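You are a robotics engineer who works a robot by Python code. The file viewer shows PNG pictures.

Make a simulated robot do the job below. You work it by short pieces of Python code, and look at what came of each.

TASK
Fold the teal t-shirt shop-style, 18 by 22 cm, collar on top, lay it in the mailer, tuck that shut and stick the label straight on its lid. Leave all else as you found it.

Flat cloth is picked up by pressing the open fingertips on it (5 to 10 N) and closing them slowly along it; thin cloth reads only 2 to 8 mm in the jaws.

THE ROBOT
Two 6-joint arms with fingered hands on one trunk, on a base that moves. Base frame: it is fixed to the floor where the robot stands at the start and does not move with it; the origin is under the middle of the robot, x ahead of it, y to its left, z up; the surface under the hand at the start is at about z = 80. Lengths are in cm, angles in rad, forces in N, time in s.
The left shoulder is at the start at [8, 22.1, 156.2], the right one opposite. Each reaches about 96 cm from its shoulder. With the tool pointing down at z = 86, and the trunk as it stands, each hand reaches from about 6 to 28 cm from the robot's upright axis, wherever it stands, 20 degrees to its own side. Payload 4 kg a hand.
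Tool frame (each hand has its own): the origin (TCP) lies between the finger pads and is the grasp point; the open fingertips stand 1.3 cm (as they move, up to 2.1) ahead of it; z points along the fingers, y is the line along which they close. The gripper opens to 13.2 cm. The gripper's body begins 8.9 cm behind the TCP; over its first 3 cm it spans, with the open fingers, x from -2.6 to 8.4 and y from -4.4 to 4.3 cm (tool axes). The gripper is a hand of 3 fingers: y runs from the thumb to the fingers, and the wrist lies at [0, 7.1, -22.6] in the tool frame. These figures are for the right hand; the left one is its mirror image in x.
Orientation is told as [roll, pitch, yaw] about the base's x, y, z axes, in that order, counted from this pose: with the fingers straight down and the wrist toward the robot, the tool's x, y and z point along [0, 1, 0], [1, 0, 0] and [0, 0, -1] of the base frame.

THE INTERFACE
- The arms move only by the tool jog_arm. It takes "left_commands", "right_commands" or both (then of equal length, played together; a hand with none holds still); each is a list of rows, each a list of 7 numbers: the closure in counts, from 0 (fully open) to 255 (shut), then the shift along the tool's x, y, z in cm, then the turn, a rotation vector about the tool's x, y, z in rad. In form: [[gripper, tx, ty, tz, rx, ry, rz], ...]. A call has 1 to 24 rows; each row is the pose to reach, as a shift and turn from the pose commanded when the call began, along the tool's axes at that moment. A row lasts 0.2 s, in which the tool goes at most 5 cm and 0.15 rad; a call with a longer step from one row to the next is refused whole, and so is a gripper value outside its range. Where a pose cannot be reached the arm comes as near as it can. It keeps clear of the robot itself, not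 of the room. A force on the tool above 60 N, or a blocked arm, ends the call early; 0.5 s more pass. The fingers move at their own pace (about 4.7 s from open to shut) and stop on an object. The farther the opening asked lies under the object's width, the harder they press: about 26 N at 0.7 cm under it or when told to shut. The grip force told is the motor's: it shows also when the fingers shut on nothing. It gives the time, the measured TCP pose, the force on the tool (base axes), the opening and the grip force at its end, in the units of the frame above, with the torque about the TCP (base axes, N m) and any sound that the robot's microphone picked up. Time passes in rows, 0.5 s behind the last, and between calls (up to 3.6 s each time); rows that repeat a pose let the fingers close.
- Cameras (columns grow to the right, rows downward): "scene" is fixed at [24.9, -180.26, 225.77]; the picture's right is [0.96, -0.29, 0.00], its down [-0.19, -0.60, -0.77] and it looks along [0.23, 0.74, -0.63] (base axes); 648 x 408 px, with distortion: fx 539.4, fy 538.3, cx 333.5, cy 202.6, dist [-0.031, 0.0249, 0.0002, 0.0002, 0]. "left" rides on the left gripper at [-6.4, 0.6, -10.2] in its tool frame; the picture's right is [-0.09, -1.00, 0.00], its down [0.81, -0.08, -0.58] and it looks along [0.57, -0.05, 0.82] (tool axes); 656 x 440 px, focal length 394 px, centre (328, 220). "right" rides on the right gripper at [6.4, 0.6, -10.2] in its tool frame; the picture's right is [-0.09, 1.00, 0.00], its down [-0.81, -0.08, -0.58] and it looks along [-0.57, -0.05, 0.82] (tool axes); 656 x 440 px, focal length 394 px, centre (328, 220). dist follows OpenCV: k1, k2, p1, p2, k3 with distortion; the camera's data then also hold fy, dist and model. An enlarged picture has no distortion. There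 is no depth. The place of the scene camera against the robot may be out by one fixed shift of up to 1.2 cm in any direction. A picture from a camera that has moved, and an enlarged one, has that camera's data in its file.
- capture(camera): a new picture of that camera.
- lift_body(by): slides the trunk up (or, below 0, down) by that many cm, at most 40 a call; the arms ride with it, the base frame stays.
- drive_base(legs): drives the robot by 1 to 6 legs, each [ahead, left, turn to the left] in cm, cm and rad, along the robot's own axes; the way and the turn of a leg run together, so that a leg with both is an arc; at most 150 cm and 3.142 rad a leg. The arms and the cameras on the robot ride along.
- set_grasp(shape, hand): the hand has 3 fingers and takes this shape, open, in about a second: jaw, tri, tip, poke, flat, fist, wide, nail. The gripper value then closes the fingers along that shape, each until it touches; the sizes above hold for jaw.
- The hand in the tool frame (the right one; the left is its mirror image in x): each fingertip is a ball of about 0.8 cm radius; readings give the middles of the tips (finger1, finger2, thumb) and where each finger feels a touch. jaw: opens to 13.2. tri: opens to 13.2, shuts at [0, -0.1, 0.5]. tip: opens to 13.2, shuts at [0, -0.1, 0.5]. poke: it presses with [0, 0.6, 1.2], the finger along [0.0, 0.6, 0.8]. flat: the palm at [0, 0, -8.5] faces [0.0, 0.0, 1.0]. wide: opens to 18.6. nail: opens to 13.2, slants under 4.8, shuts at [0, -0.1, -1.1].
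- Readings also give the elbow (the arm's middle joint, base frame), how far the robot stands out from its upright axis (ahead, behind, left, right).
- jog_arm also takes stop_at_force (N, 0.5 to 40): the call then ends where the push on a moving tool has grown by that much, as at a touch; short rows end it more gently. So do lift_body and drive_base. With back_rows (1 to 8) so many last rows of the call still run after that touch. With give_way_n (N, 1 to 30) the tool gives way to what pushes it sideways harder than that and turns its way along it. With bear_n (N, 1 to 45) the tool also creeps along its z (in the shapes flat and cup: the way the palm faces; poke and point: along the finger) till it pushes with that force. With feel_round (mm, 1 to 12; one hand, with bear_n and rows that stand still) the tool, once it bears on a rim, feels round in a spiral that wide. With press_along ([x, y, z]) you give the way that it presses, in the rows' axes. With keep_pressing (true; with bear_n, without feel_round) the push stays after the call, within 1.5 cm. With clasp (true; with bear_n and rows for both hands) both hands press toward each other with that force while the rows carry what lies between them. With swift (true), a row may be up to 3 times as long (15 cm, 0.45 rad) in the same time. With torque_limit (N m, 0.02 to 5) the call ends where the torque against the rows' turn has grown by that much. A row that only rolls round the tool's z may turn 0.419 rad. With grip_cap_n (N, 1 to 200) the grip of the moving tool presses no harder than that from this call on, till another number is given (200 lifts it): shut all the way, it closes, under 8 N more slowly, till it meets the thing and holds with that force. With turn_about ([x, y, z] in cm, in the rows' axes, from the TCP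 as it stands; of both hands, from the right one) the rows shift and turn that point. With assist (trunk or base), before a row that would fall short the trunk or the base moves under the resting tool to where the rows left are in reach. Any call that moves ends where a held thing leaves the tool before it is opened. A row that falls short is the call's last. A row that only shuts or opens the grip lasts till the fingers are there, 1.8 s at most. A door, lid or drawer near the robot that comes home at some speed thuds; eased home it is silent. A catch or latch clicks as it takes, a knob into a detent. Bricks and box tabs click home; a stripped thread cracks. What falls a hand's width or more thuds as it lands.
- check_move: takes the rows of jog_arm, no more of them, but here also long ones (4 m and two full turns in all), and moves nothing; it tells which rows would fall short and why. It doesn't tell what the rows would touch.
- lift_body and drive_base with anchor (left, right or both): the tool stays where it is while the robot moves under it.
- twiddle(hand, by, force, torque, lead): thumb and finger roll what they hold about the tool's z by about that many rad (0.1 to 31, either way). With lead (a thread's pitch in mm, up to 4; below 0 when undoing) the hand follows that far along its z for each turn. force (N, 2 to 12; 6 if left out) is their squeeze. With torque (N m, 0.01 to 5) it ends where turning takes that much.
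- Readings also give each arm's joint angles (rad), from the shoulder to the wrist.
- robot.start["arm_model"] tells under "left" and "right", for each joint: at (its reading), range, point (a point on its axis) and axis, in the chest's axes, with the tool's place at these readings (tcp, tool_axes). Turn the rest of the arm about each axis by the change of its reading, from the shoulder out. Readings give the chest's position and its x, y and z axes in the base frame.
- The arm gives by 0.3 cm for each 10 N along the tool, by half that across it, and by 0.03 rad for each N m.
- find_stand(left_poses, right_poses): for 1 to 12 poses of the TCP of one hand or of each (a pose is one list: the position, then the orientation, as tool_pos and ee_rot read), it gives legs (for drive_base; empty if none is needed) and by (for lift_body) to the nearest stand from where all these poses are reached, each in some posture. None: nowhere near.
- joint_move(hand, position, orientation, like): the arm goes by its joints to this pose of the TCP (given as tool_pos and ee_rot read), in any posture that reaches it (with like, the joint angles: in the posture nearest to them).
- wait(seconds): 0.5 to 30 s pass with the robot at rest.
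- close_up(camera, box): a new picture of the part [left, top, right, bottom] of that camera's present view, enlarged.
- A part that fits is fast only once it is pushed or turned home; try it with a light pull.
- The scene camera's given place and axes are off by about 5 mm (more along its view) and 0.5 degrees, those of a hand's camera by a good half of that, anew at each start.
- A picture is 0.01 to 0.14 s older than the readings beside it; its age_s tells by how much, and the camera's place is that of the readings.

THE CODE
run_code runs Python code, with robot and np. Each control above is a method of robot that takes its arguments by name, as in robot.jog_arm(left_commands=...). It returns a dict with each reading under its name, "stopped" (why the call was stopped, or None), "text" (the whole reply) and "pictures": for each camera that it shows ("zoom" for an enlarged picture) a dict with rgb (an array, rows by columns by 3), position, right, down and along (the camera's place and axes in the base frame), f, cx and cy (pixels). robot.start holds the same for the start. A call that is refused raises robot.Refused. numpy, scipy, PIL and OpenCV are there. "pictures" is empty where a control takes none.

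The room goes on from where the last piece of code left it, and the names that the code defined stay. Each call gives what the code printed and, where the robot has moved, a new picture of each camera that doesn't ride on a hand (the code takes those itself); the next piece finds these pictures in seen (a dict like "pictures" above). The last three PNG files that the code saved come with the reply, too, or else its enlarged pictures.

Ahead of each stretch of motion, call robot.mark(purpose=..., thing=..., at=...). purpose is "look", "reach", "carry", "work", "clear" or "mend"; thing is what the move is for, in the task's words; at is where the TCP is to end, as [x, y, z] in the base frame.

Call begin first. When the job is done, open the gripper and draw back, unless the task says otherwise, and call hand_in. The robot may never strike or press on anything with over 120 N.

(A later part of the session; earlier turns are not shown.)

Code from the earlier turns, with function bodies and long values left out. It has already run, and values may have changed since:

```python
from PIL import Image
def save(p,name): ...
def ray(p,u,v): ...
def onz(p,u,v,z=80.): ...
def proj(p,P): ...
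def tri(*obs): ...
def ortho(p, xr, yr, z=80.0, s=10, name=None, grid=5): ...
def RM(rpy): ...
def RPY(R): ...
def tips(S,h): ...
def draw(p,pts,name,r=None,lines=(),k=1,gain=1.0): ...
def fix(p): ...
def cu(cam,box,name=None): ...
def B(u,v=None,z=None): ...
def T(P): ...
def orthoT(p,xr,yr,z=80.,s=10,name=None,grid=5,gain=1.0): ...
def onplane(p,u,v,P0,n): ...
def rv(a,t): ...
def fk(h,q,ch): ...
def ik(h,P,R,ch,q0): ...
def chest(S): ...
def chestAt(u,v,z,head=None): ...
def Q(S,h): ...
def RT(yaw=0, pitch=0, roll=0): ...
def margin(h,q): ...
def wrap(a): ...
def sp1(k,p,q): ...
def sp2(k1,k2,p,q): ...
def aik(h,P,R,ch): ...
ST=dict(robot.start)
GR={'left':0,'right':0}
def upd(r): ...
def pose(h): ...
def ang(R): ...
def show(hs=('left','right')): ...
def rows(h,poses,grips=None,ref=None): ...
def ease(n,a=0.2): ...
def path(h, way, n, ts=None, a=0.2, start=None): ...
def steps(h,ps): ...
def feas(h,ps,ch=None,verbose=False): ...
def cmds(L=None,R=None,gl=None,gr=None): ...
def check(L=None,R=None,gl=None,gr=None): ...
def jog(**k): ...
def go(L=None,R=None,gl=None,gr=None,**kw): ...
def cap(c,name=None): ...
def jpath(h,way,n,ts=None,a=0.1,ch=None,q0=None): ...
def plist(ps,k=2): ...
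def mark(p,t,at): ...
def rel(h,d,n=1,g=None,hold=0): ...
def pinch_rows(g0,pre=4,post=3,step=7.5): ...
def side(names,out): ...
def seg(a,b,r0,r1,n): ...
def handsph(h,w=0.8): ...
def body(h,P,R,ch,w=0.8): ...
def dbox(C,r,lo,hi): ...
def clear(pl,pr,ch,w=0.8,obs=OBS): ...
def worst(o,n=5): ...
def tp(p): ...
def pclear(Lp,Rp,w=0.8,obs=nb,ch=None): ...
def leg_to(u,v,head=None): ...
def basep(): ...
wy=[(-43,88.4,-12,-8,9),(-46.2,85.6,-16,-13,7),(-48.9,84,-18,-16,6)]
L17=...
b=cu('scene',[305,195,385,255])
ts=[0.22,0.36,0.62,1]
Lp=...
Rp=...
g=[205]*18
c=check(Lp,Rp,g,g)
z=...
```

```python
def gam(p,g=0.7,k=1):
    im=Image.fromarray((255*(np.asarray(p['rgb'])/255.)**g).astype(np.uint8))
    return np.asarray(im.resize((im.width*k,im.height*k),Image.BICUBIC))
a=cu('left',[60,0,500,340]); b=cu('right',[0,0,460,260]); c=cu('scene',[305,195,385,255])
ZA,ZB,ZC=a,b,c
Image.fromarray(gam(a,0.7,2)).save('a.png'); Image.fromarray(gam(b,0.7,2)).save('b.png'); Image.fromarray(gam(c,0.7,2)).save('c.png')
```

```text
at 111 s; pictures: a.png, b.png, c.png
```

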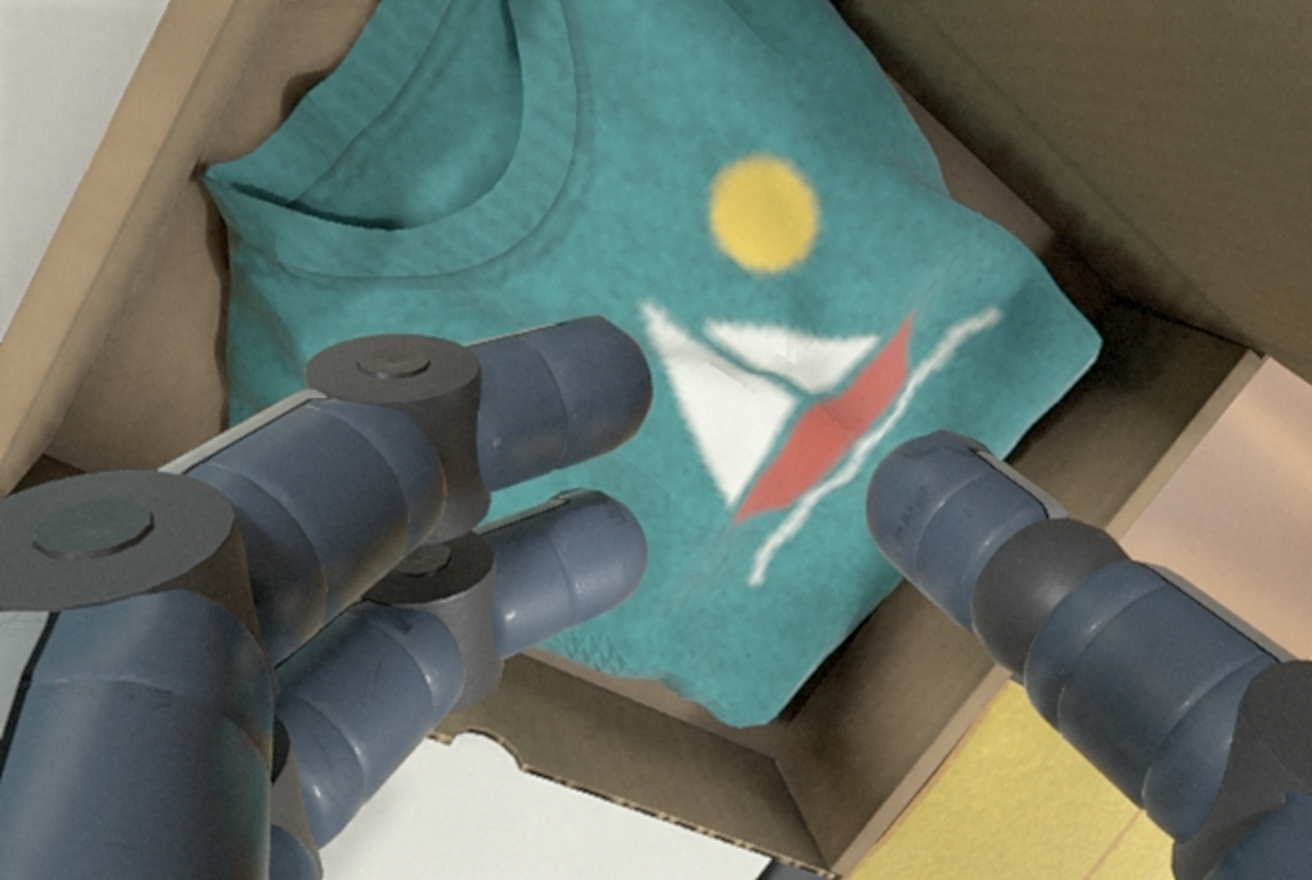

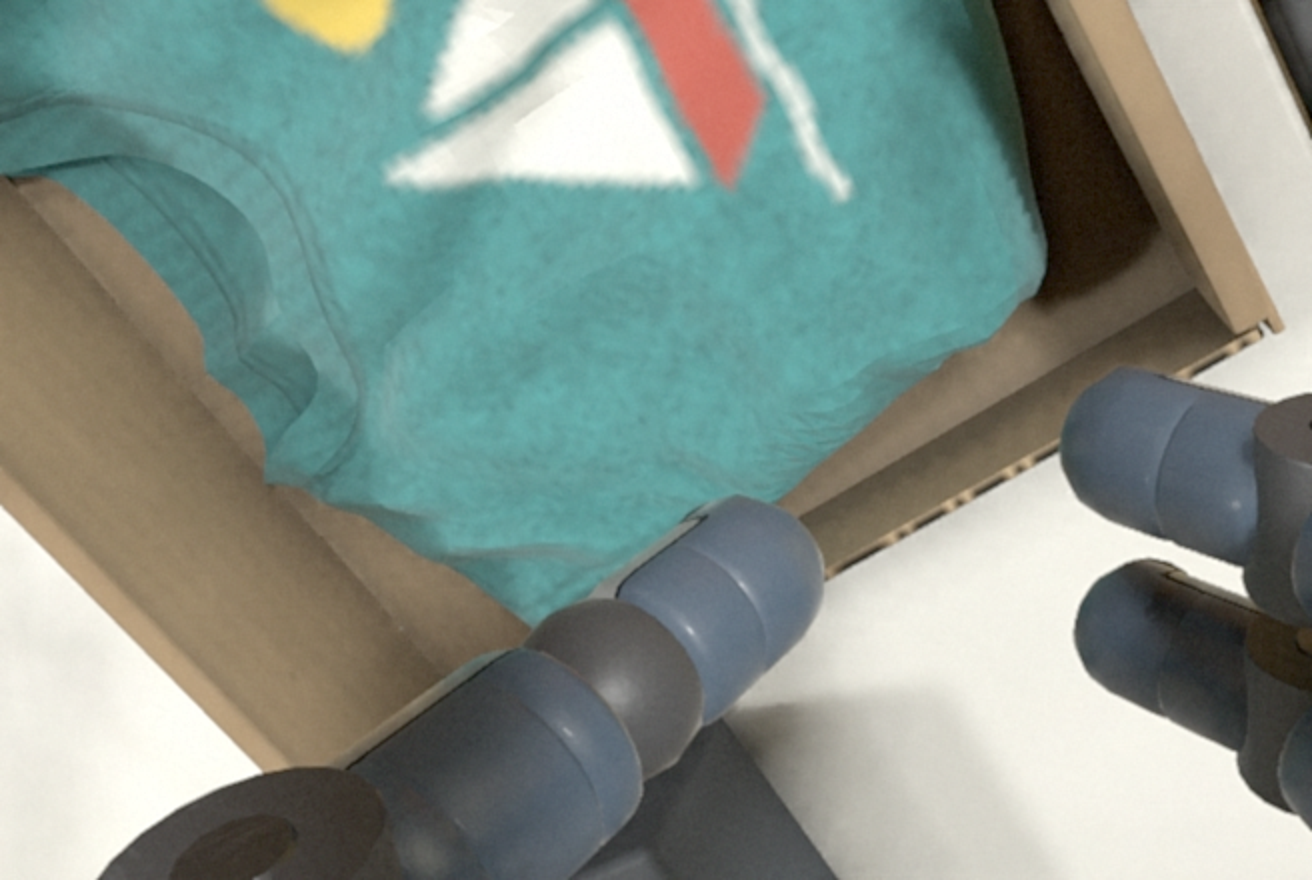

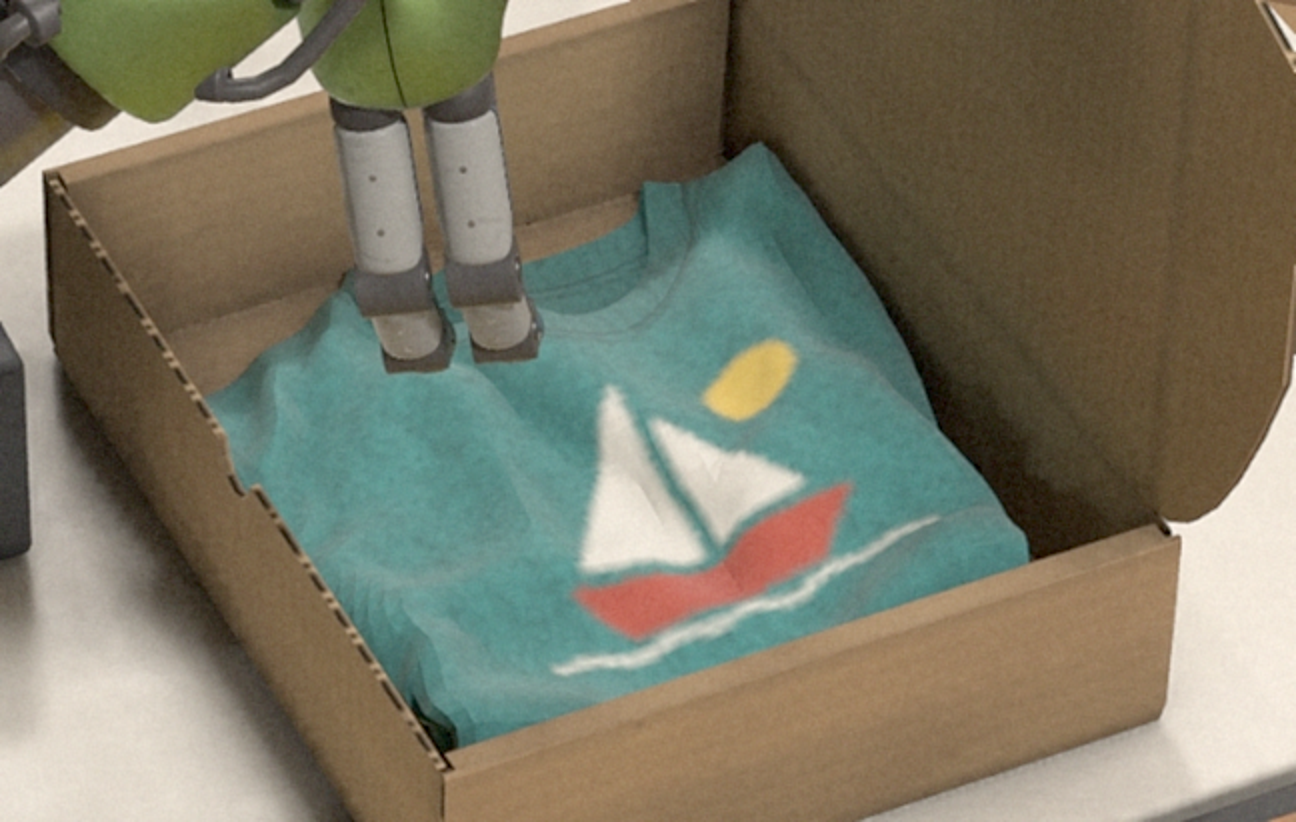

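```python
def t2(*o):
    X,e=tri(*[(p,u/2,v/2) for p,u,v in o]); return T(X),e
print('neck near',t2((ZA,205,170),(ZB,268,483),(ZC,347,275)))
print('sail',t2((ZA,645,303),(ZB,388,178),(ZC,610,385)))
print('waveL',t2((ZA,757,583),(ZB,845,197),(ZC,556,672)))
print('waveR',t2((ZA,998,314),(ZC,937,520)))
print('sun',t2((ZA,765,213),(ZC,752,380)))
print('fold near',t2((ZA,765,722),(ZB,1043,275)))
print('box FR',t2((ZA,838,878),(ZB,1282,330),(ZC,443,768)))
print('box BR',t2((ZA,1268,357),(ZC,1180,537)))
print('notch R',t2((ZA,522,768),(ZC,255,485)))
for zz in (81,82,83,84): print(zz,'far sh',T(onz(ZC,380,71.5,zz)),'far fold',T(onz(ZA,550,172,zz)),'far edge',T(onz(ZA,455,55,zz)),'near edge R',T(onz(ZB,392,248,zz)),'near sh',T(onz(ZB,267,314,zz)))
print('floor lines: front',T(onz(ZB,598,144,80.3)),T(onz(ZB,400,257,80.3)),'back',T(onz(ZA,430,20,80.3)),T(onz(ZA,555,145,80.3)),'left',T(onz(ZB,218,337,80.3)),T(onz(ZA,22,228,80.3)))
```

```text
neck near (array([ 68.9 , -27.88,  80.39]), [0.11, 0.09, 0.05])
sail (array([ 72.65, -38.51,  83.01]), [0.01, 0.1, 0.09])
waveL (array([ 66.64, -47.63,  81.72]), [0.08, 0.12, 0.11])
waveR (array([ 78.44, -47.86,  83.3 ]), [0.04, 0.04])
sun (array([ 76.52, -39.93,  82.96]), [0.04, 0.04])
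fold near (array([ 62.47, -51.06,  82.3 ]), [0.13, 0.13])
box FR (array([ 59.87, -54.8 ,  86.86]), [0.33, 0.41, 0.27])
box BR (array([ 82.3 , -54.57,  86.71]), [0.04, 0.04])
notch R (array([ 59.88, -41.9 ,  86.77]), [0.05, 0.05])
81 far sh [ 82.6  -28.19  81.  ] far fold [ 80.24 -53.54  81.  ] far edge [ 81.56 -42.57  81.  ] near edge R [ 60.79 -41.67  81.  ] near sh [ 61.1  -32.31  81.  ]
82 far sh [ 82.04 -29.27  82.  ] far fold [ 80.06 -52.76  82.  ] far edge [ 81.35 -42.15  82.  ] near edge R [ 60.98 -42.05  82.  ] near sh [ 61.28 -33.01  82.  ]
83 far sh [ 81.48 -30.34  83.  ] far fold [ 79.89 -51.98  83.  ] far edge [ 81.13 -41.74  83.  ] near edge R [ 61.17 -42.44  83.  ] near sh [ 61.46 -33.71  83.  ]
84 far sh [ 80.92 -31.42  84.  ] far fold [ 79.72 -51.2   84.  ] far edge [ 80.91 -41.32  84.  ] near edge R [ 61.36 -42.82  84.  ] near sh [ 61.64 -34.4   84.  ]
floor lines: front [ 60.   -54.25  80.3 ] [ 59.95 -41.5   80.3 ] back [ 82.17 -40.35  80.3 ] [ 81.93 -52.96  80.3 ] left [ 61.27 -27.78  80.3 ] [ 59.85 -27.76  80.3 ]
at 111 s; pictures: none, as the robot has not moved
```

```python
ch=chest(ST)
for vv in (-34,-40):
  for yw in (-160,-168,-175,-180):
    print(vv,yw,[('%d:%.2f'%(ro,aik('right',B(71,vv,80.5),RT(yw,0,ro),ch)[0][0])) for ro in (-10,-5,0,5,10,15,20)],[('%d:%.2f'%(ro,aik('right',B(71,vv,92),RT(yw,0,ro),ch)[0][0])) for ro in (0,10,20)])
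```

```text
-34 -160 ['-10:-0.10', '-5:-0.05', '0:-0.01', '5:0.04', '10:0.10', '15:0.16', '20:0.22'] ['0:-0.04', '10:-0.01', '20:0.02']
-34 -168 ['-10:0.02', '-5:-0.02', '0:-0.07', '5:-0.11', '10:-0.12', '15:-0.06', '20:0.00'] ['0:-0.08', '10:-0.10', '20:-0.13']
-34 -175 ['-10:0.20', '-5:0.16', '0:0.11', '5:0.07', '10:0.02', '15:-0.03', '20:-0.09'] ['0:0.06', '10:0.05', '20:0.02']
-34 -180 ['-10:0.32', '-5:0.28', '0:0.24', '5:0.20', '10:0.15', '15:0.11', '20:0.05'] ['0:0.16', '10:0.15', '20:0.13']
-40 -160 ['-10:0.04', '-5:0.08', '0:0.13', '5:0.17', '10:0.23', '15:0.28', '20:0.34'] ['0:0.07', '10:0.09', '20:0.12']
-40 -168 ['-10:-0.12', '-5:-0.12', '0:-0.07', '5:-0.03', '10:0.02', '15:0.07', '20:0.13'] ['0:-0.09', '10:-0.07', '20:-0.05']
-40 -175 ['-10:0.06', '-5:0.02', '0:-0.03', '5:-0.07', '10:-0.12', '15:-0.11', '20:-0.06'] ['0:-0.05', '10:-0.06', '20:-0.08']
-40 -180 ['-10:0.18', '-5:0.14', '0:0.10', '5:0.06', '10:0.01', '15:-0.04', '20:-0.09'] ['0:0.05', '10:0.04', '20:0.02']
at 111 s; pictures: none, as the robot has not moved
```

```python
mark('reach','folded t-shirt, flared edges',(71,-35.8,80))
r=upd(robot.set_grasp(shape='wide',hand='right')); GR['right']=0; print(ST['right_fingertips'],ST['right_width'])
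Lp=path('left',[(71,-24,104,124,20,-10),(70,-12,106,128,25,-10)],14); Rp=path('right',[(67,-44,97,-135,6,0),(70.8,-35.8,89.5,-155,0,0)],14)
pclear(Lp,Rp,18.6); c=check(Lp,Rp,120,0)
if 'short' not in c['text']:
    r=go(Lp,Rp,np.linspace(195,120,14),0); show()
    L19=cap('left'); R19=cap('right'); side([L19['rgb'],R19['rgb']],'b.png'); z=cu('scene',[285,170,395,260],'c.png')
    print(T(tips(ST,'right')))
```

```text
[[1.14, 9.91, -0.93], [-1.24, 9.96, -1.01], [-0.06, -10.1, -1.25]] 18.36
{'Rlid': 0.2, 'qR': 1.0, 'Rfront': 1.7, 'Llid': 2.8, 'Rlw': 3.5, 'qL': 4.7} (np.float64(2.0837701477468284), 0.020022492244953657) (np.float64(2.126773480479007), 0.061351624367041564)
every row is in reach
left fingertips at the last pose, as now bent (base frame): [[70.6, -0.3, 105.0], [69.1, -2.2, 104.4], [72.6, -4.0, 106.5]]
right fingertips at the last pose, as now bent (base frame): [[67.2, -32.4, 90.5], [65.8, -30.5, 90.5], [83.4, -20.6, 90.8]]
t 115.1 stopped None chest [  5.9  -27.25 138.22]
left [ 70.   -11.91 105.97] [128.2  24.8 -10.1] w 6.95 g 0.0 F [ 0.65 -0.39  0.2 ] q [ 0.22  0.24  2.09  0.71 -1.41  2.35]
right [ 70.8  -35.65  89.5 ] [-154.7   -0.     0.1] w 18.46 g 0.0 F [-0.32 -0.16  1.8 ] q [-0.35  0.48  1.35  0.16 -1.16  2.9 ]
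[[ 62.11 -41.15  90.69]
 [ 61.09 -38.94  90.83]
 [ 80.01 -31.28  90.96]]
at 115 s; pictures: scene, b.png, c.png
```

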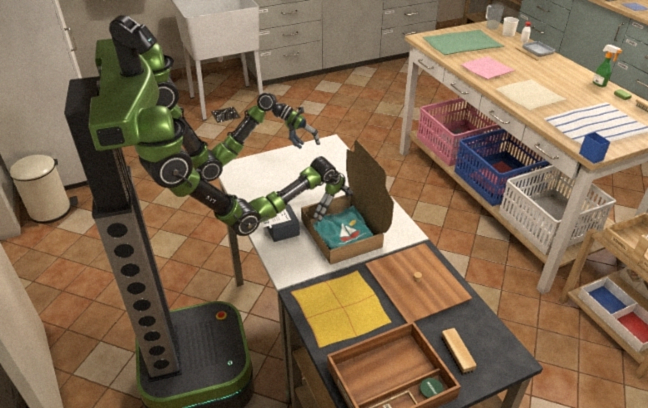

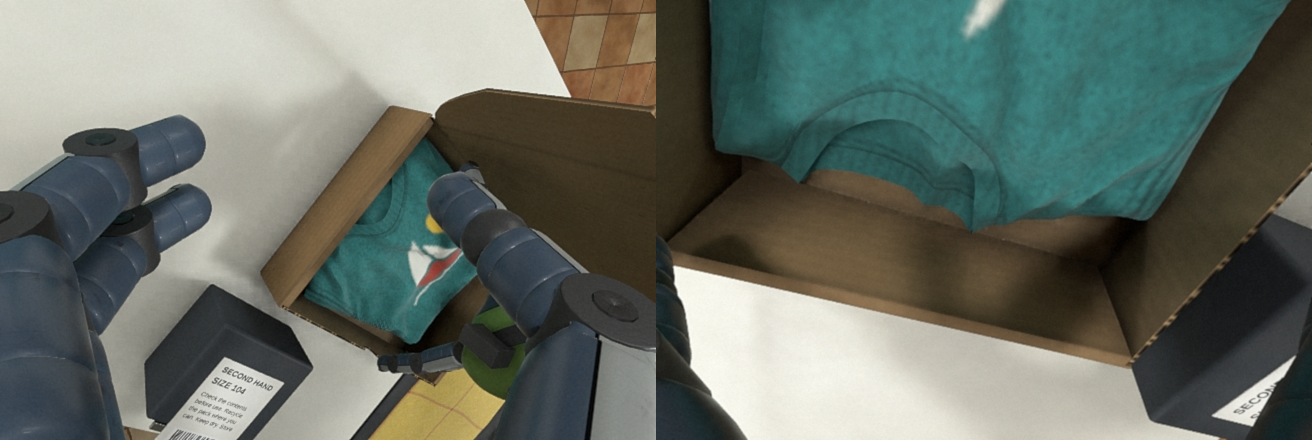

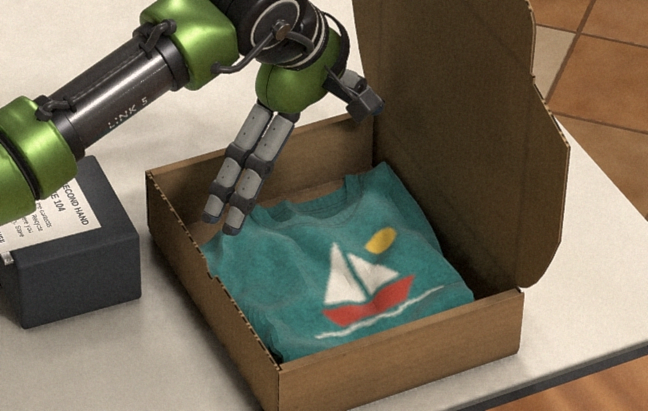

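```python
Rp=path('right',[(71.1,-35.7,86.5,-155,0,0),(71.1,-35.7,79.7,-155,0,0)],14,ts=[0.3,1],a=0.15)
r=go(None,Rp,None,0,stop_at_force=3); show(['right']); print(T(tips(ST,'right')))
z=cu('scene',[295,180,395,260],'a.png')
if T(tips(ST,'right'))[:,2].max()<82.6:
    mark('work','folded t-shirt, draw the flared edges in',(71.1,-35.7,80.3))
    gs=[0,0]+list(np.round(np.linspace(0,54,9)[1:]))+[54,54]
    r=jog(right_commands=[[float(g),0,0,0,0,0,0] for g in gs],bear_n=3); show(['right']); print(T(tips(ST,'right')),ST['right_fingertips'])
    L20=cap('left'); R20=cap('right'); side([L20['rgb'],R20['rgb']],'b.png'); z=cu('scene',[295,180,395,260],'c.png')
```

```text
t 120.0 stopped stopped in row 14 (right hand): the force on the tool changed by as much as was asked; the commanded pose now lies on the row's line, as far along as the tool got chest [  5.88 -27.26 138.22]
right [ 71.08 -35.73  80.13] [-155.2   -0.3   -0. ] w 18.55 g 0.1 F [-1.01  0.74  1.6 ] q [-0.34  0.49  1.07  0.18 -0.89  2.85]
[[ 62.24 -41.09  81.5 ]
 [ 61.34 -38.88  81.41]
 [ 80.4  -31.33  81.61]]
t 123.9 stopped None chest [  5.71 -27.23 138.25]
right [ 71.13 -35.7   81.84] [-155.2    0.2    0.1] w 12.5 g 3.8 F [-0.7  -0.71 10.  ] q [-0.34  0.49  1.12  0.18 -0.93  2.86]
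[[ 65.3  -39.73  81.3 ]
 [ 64.66 -37.36  81.11]
 [ 77.22 -32.87  81.24]] [[1.21, 6.99, 0.51], [-1.21, 6.58, 0.7], [-0.02, -6.71, 0.63]]
at 124 s; pictures: scene, a.png, b.png, c.png
```

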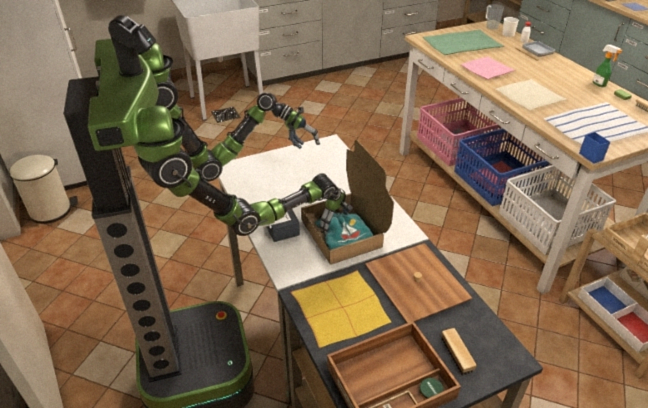

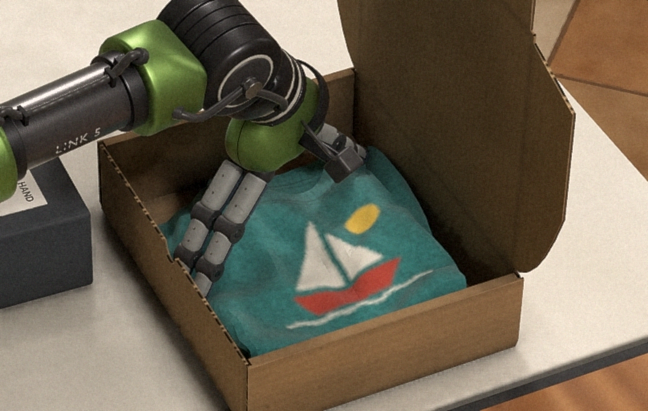

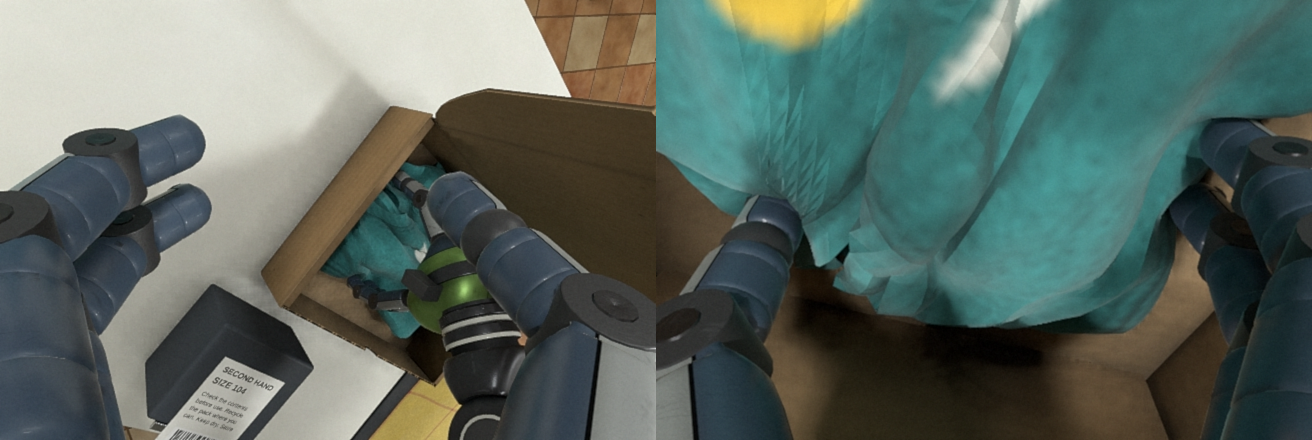

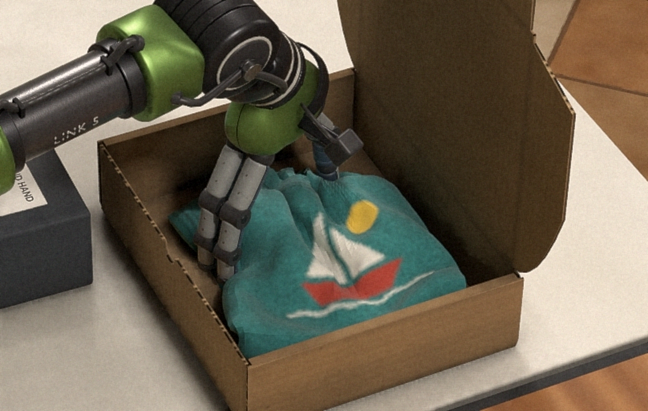

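```python
mark('mend','folded t-shirt, smooth the puckered collar',(71.1,-35.7,81))
gs=list(np.round(np.linspace(54,25,7)[1:]))+[25,25]
dz=list(np.linspace(0,0.55,7)[1:])+[0.55,0.55]
r=jog(right_commands=[[float(g),0,0,float(d),0,0,0] for g,d in zip(gs,dz)],bear_n=4); show(['right']); print(T(tips(ST,'right')),ST['right_fingertips'])
L20=cap('left'); R20=cap('right'); side([L20['rgb'],R20['rgb']],'b.png'); z=cu('scene',[295,180,395,260],'c.png')
```

```text
t 128.1 stopped None chest [  5.76 -27.25 138.23]
right [ 71.15 -35.71  80.54] [-155.2    0.2    0.1] w 16.52 g 1.0 F [-0.57  0.28  6.5 ] q [-0.34  0.49  1.08  0.18 -0.89  2.85]
[[ 63.51 -40.58  81.13]
 [ 62.6  -38.28  80.93]
 [ 79.42 -31.86  81.32]] [[1.21, 8.98, -0.63], [-1.26, 8.84, -0.43], [-0.03, -9.13, -0.74]]
at 128 s; pictures: scene, b.png, c.png
```

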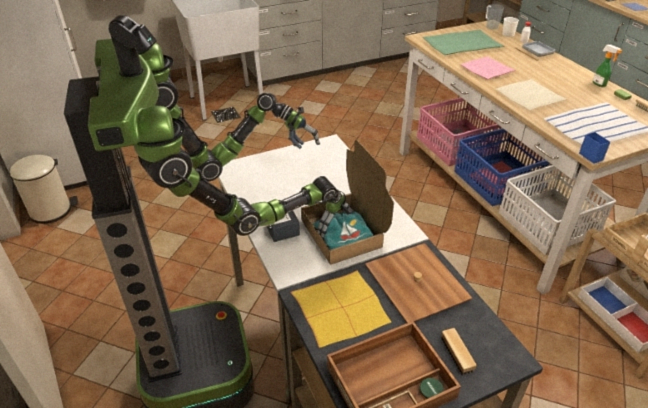

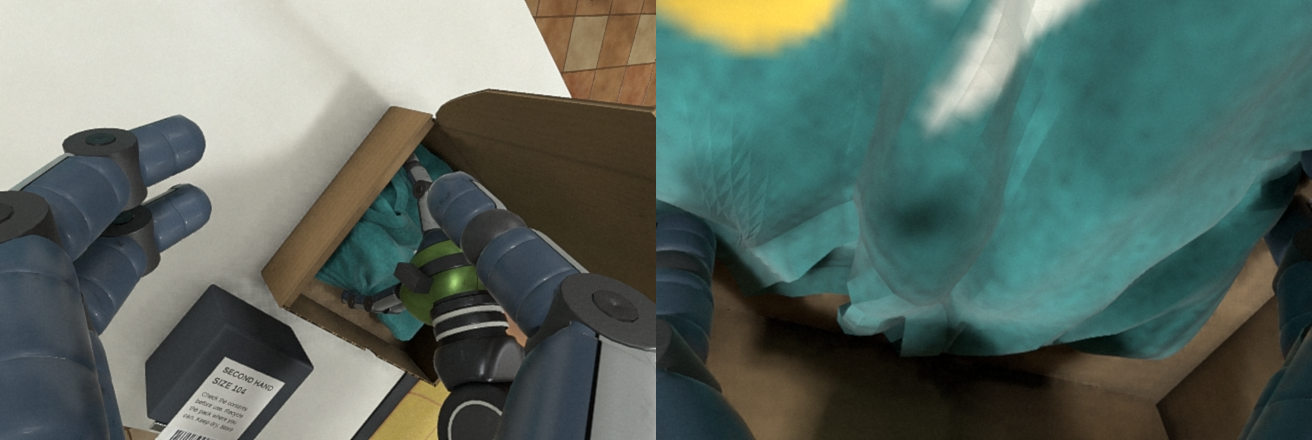

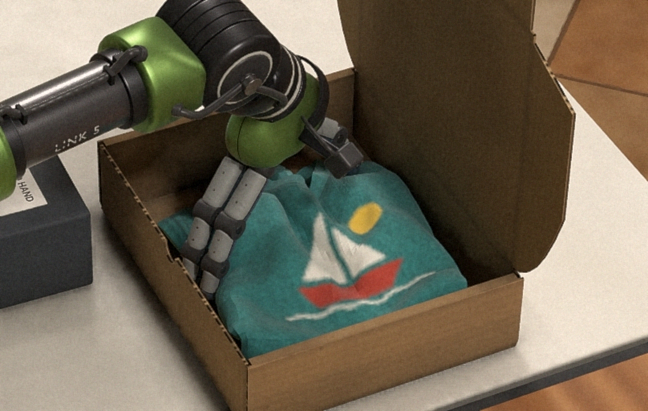

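```python
mark('clear','folded t-shirt in the mailer',(68,-46,100))
Rp=path('right',[(71.1,-35.9,88,-155,0,0),(68.5,-45,99,-152,4,0)],12)
r=go(None,Rp,None,25); show(['right'])
L21=cap('left'); R21=cap('right'); side([L21['rgb'],R21['rgb']],'b.png'); z=cu('scene',[305,195,385,255]); Image.fromarray(gam(z,0.7,2)).save('c.png')
side([orthoT(p,(55,86),(-56,-24),z=82.5,s=17,gain=1.2) for p in (L21,R21,z)],'a.png')
```

```text
t 131.1 stopped None chest [  5.89 -27.3  138.22]
right [ 68.52 -45.01  98.65] [-151.9    3.8   -0.1] w 16.73 g 0.1 F [-0.07  0.21 -0.3 ] q [-0.17  0.43  1.71  0.28 -1.43  2.74]
at 131 s; pictures: scene, b.png, c.png, a.png
```

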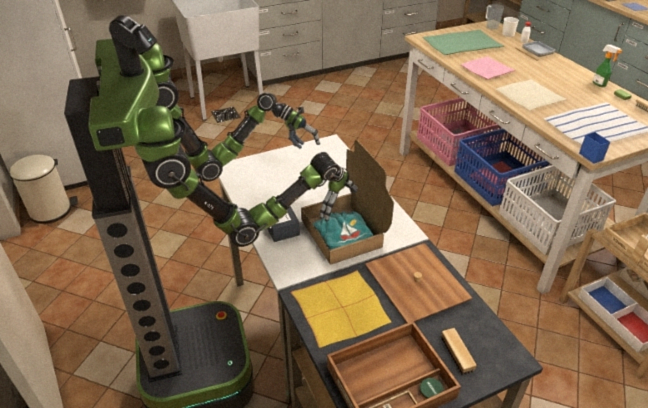

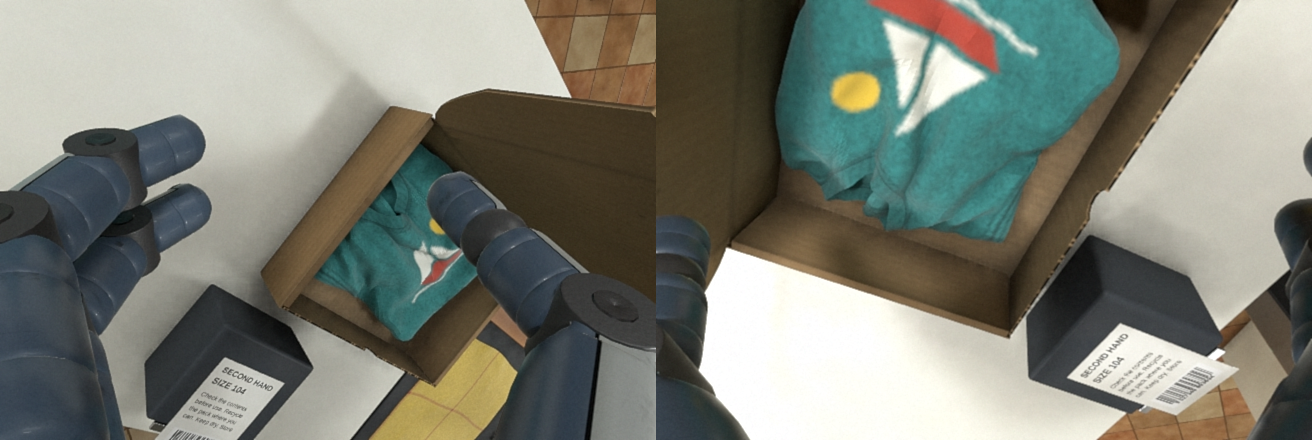

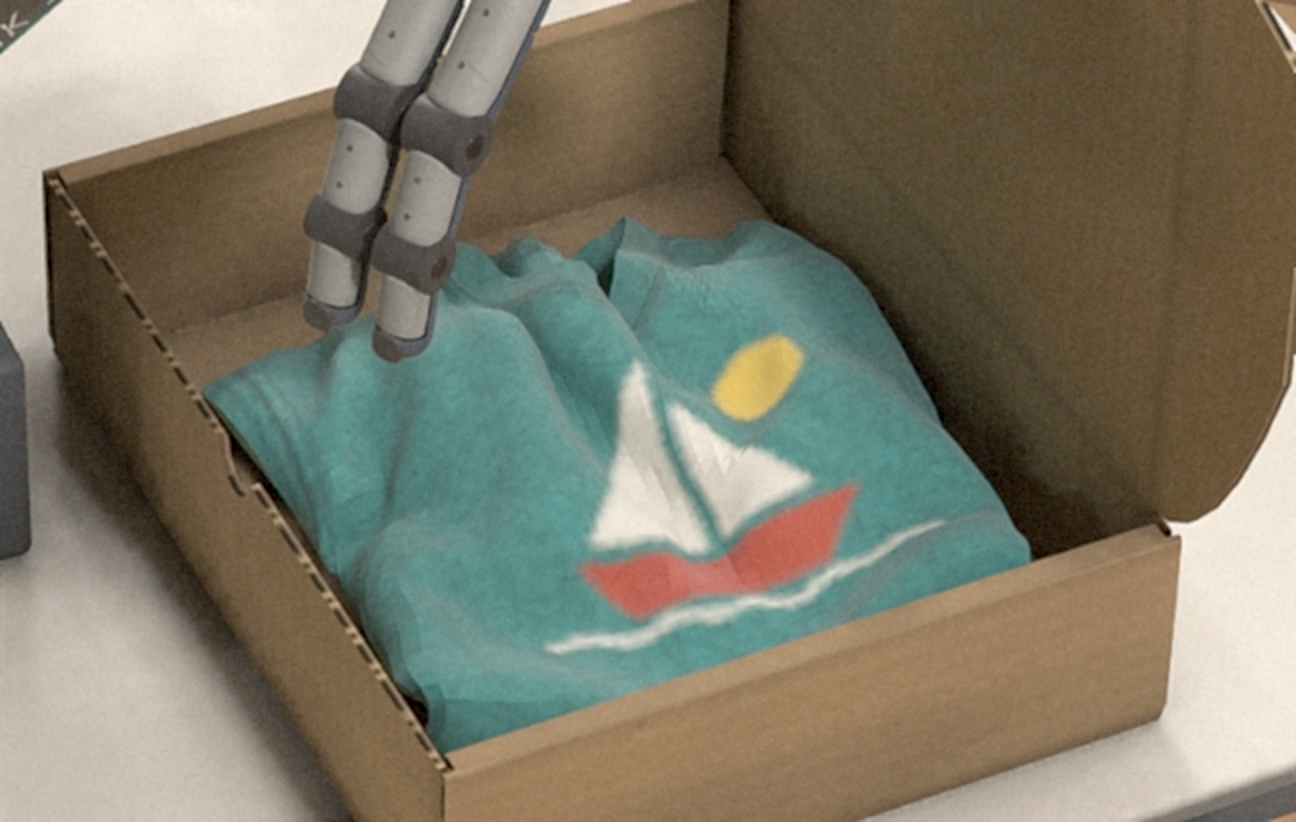

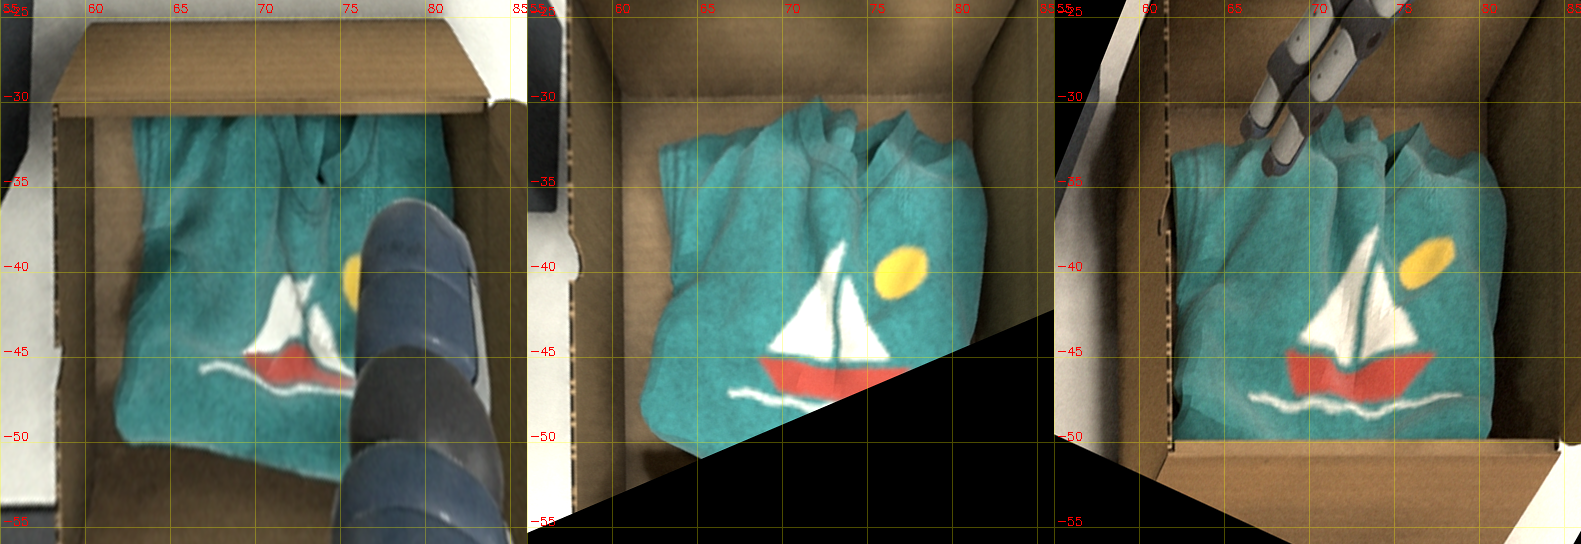

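```python
a=cu('right',[110,60,370,250]); b=cu('left',[310,140,470,270]); ZA,ZB,ZC=a,b,z
Image.fromarray(gam(a,0.7,2)).save('a.png'); Image.fromarray(gam(b,0.7,2)).save('b.png')
print('sail',T(tri((R21,241,134),(z,320,181))[0]),'sun',T(tri((R21,199,91),(z,378,188))[0]),'far neck',T(tri((R21,172,201),(z,312,109))[0]),'near sh',T(tri((R21,351,240),(z,102,196))[0]))
```

```text
sail [ 73.3  -39.01  84.08] sun [ 76.58 -40.37  83.44] far neck [ 77.82 -28.46  79.9 ] near sh [ 62.24 -32.58  81.83]
at 131 s; pictures: a.png, b.png
```

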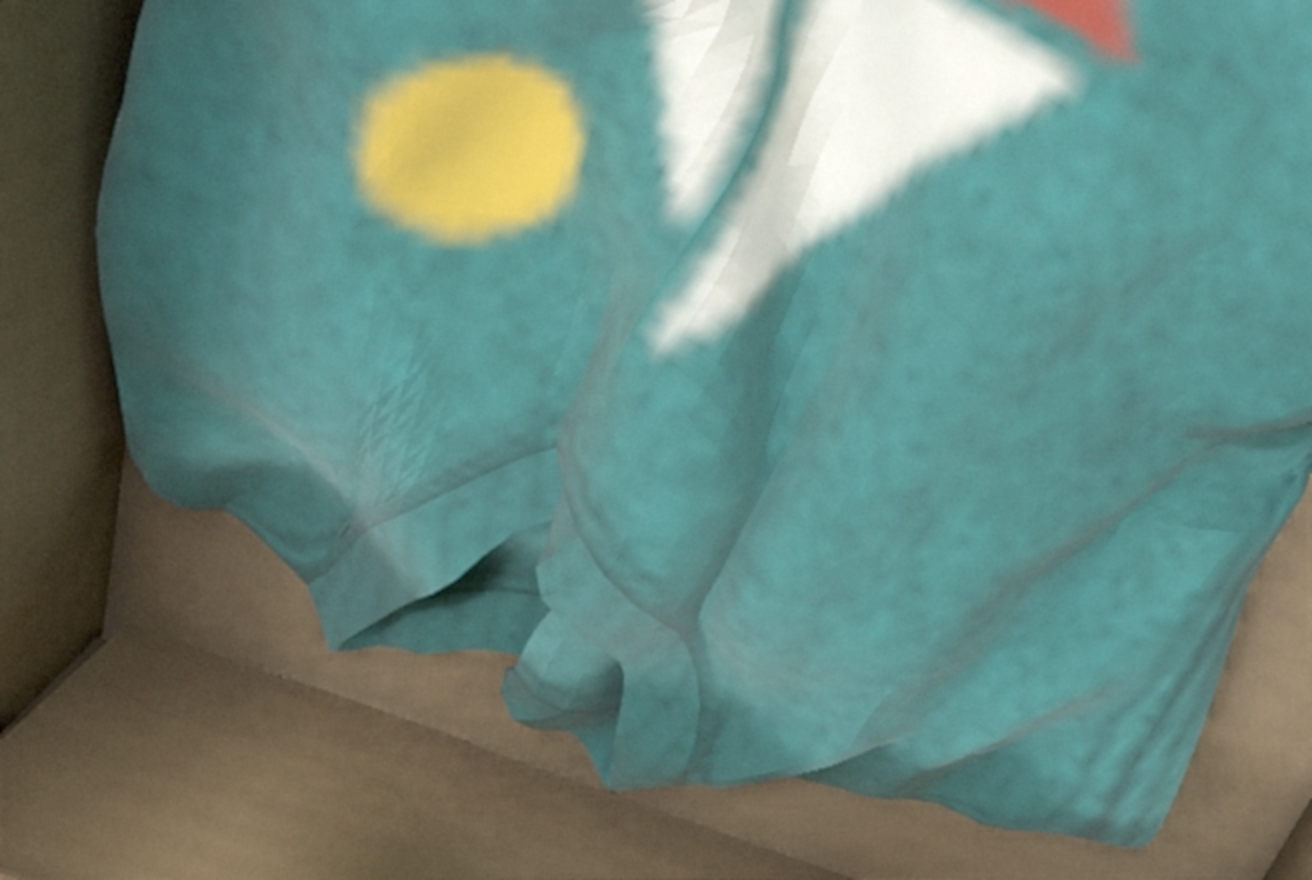

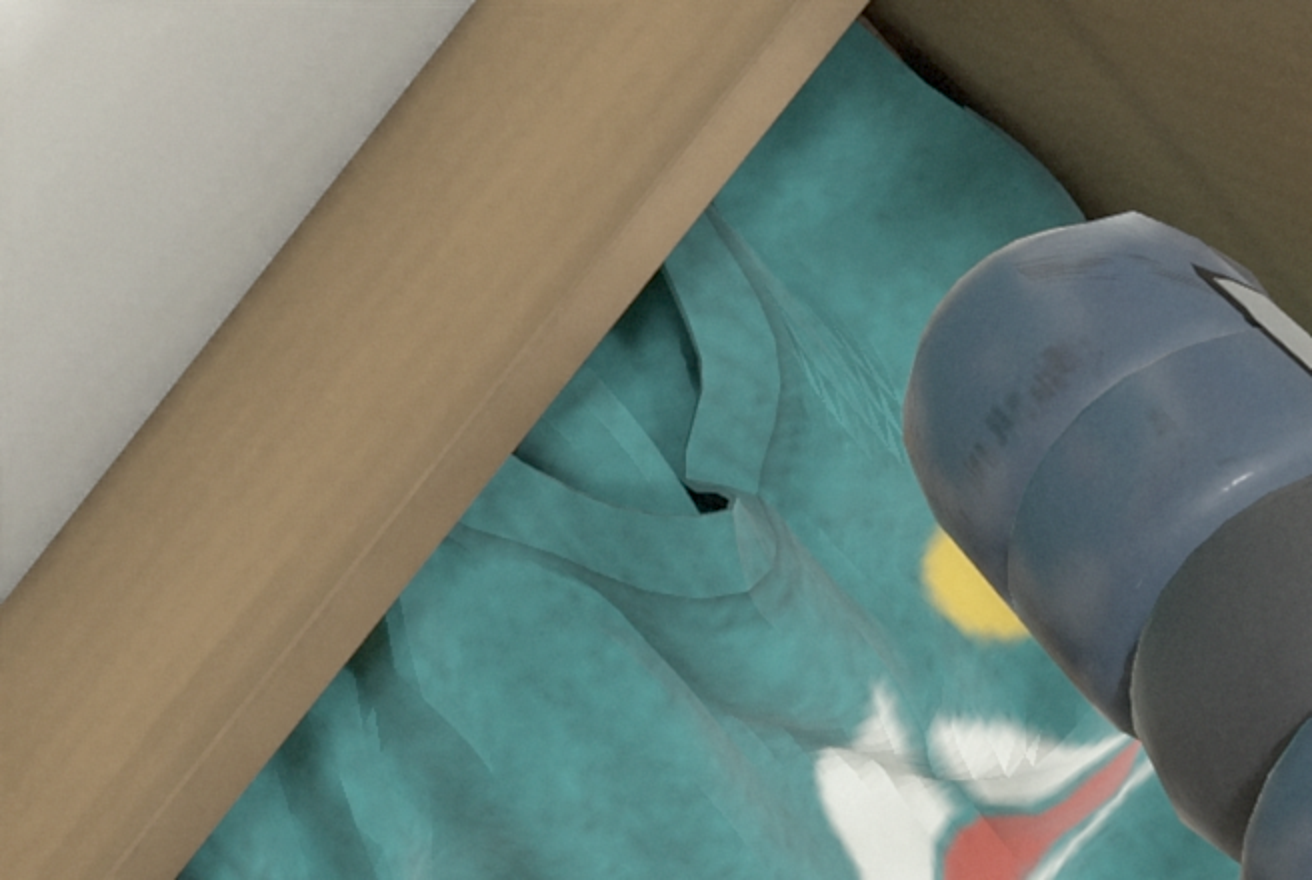

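```python
mark('mend','folded t-shirt, smooth the puckered collar',(67.55,-33.1,81.8))
r=upd(robot.set_grasp(shape='jaw',hand='right')); GR['right']=0
Rp=path('right',[(68,-37,93,-153,2,0),(67.6,-33.1,86.3,-153,0,0)],14,ts=[0.55,1])
print(feas('right',Rp).min()); Lh=[pose('left')]*14; pclear(Lh,Rp,5.6)
r=go(None,Rp,None,147); show(['right']); print(T(tips(ST,'right')))
R22=cap('right'); z=cu('scene',[295,180,395,260],'c.png')
draw(R22,[B(70.8,-31.6,82),B(64.8,-35.7,81.3),B(63.8,-33.6,81.3)],'a.png',r=0.8)
```

```text
0.08957497972607875
{'qR': 0.9, 'Rfront': 1.9, 'Rlw': 2.1, 'qL': 4.9, 'Rblock': 5.4, 'Rlid': 7.1} (np.float64(0.0), 0.0) (np.float64(1.5351828637956075), 0.006684063003678454)
t 135.5 stopped None chest [  5.88 -27.25 138.22]
right [ 67.55 -33.12  86.27] [-153.     0.1    0.1] w 5.53 g 0.1 F [ 0.   0.  -0.1] q [-0.4   0.4   1.39  0.15 -1.1   2.92]
[[ 64.92 -35.75  85.75]
 [ 63.88 -33.73  85.76]
 [ 70.9  -31.46  85.89]]
at 135 s; pictures: scene, c.png, a.png
```

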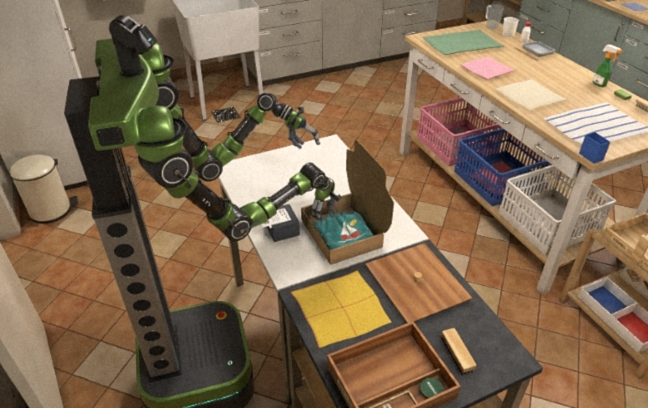

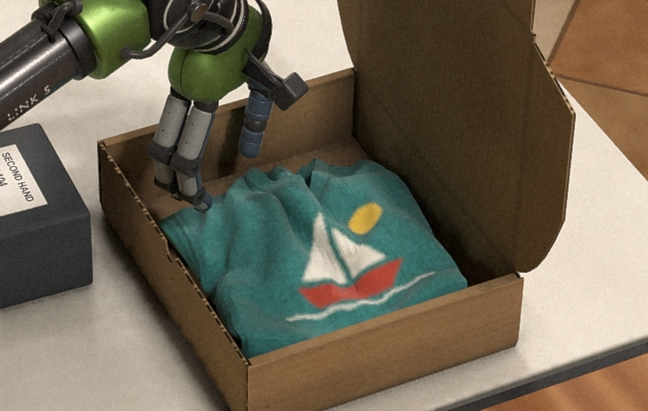

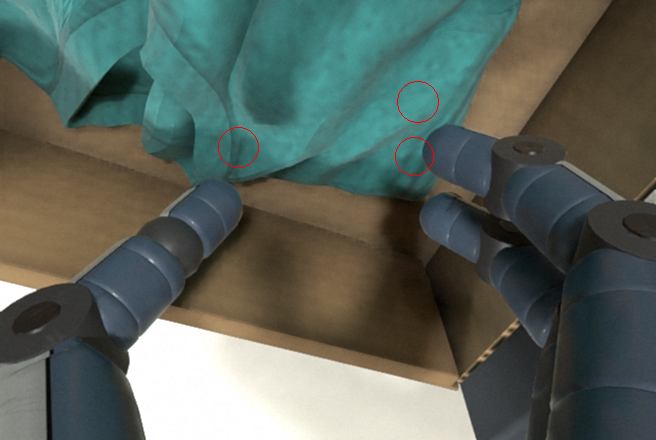

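```python
r=jog(right_commands=rel('right',(0,0,-4.7),10),stop_at_force=3); show(['right'])
n=7; gs=[147]+list(np.round(np.linspace(147,197,n+1)[1:]))+[197]; ys=[0]+list(np.linspace(0,1.25,n+1)[1:])+[1.25]
r=jog(right_commands=[[float(g),0,float(y),0,0,0,0] for g,y in zip(gs,ys)],bear_n=3.5); show(['right']); print(T(tips(ST,'right')))
R22=cap('right','a.png')
Rp=path('right',[(66.6,-33.8,88,-153,0,0),(66,-47,99,-148,8,0)],12,ts=[0.45,1])
r=go(None,Rp); show(['right'])
L21=cap('left'); R21=cap('right'); z=cu('scene',[305,195,385,255]); Image.fromarray(gam(z,0.7,2)).save('c.png')
side([orthoT(p,(55,86),(-56,-24),z=82.5,s=17,gain=1.2) for p in (L21,R21,z)],'b.png')
```

```text
t 138.3 stopped stopped in row 10 (right hand): the force on the tool changed by as much as was asked; the commanded pose now lies on the row's line, as far along as the tool got chest [  5.9  -27.24 138.22]
right [ 67.62 -33.04  82.09] [-153.    -0.1   -0.1] w 5.59 g 0.1 F [-0.68  0.19  1.9 ] q [-0.4   0.4   1.27  0.15 -0.99  2.9 ]
t 140.7 stopped None chest [  5.81 -27.25 138.23]
right [ 66.37 -33.65  81.93] [-153.    -0.1   -0.1] w 2.43 g 1.6 F [-0.25 -0.37  4.1 ] q [-0.4   0.36  1.32  0.16 -1.    2.9 ]
[[ 65.33 -35.54  81.49]
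 [ 64.17 -33.38  81.54]
 [ 68.13 -32.84  81.66]]
t 142.1 stopped stopped in row 5 (right hand): the held thing left the tool; the commanded pose is now the measured one chest [  5.88 -27.25 138.22]
right [ 66.65 -33.75  86.02] [-153.     0.1    0.1] w 3.08 g 0.2 F [-0.09  0.11 -0.3 ] q [-0.39  0.37  1.43  0.15 -1.11  2.91]
at 142 s; pictures: scene, a.png, c.png, b.png
```

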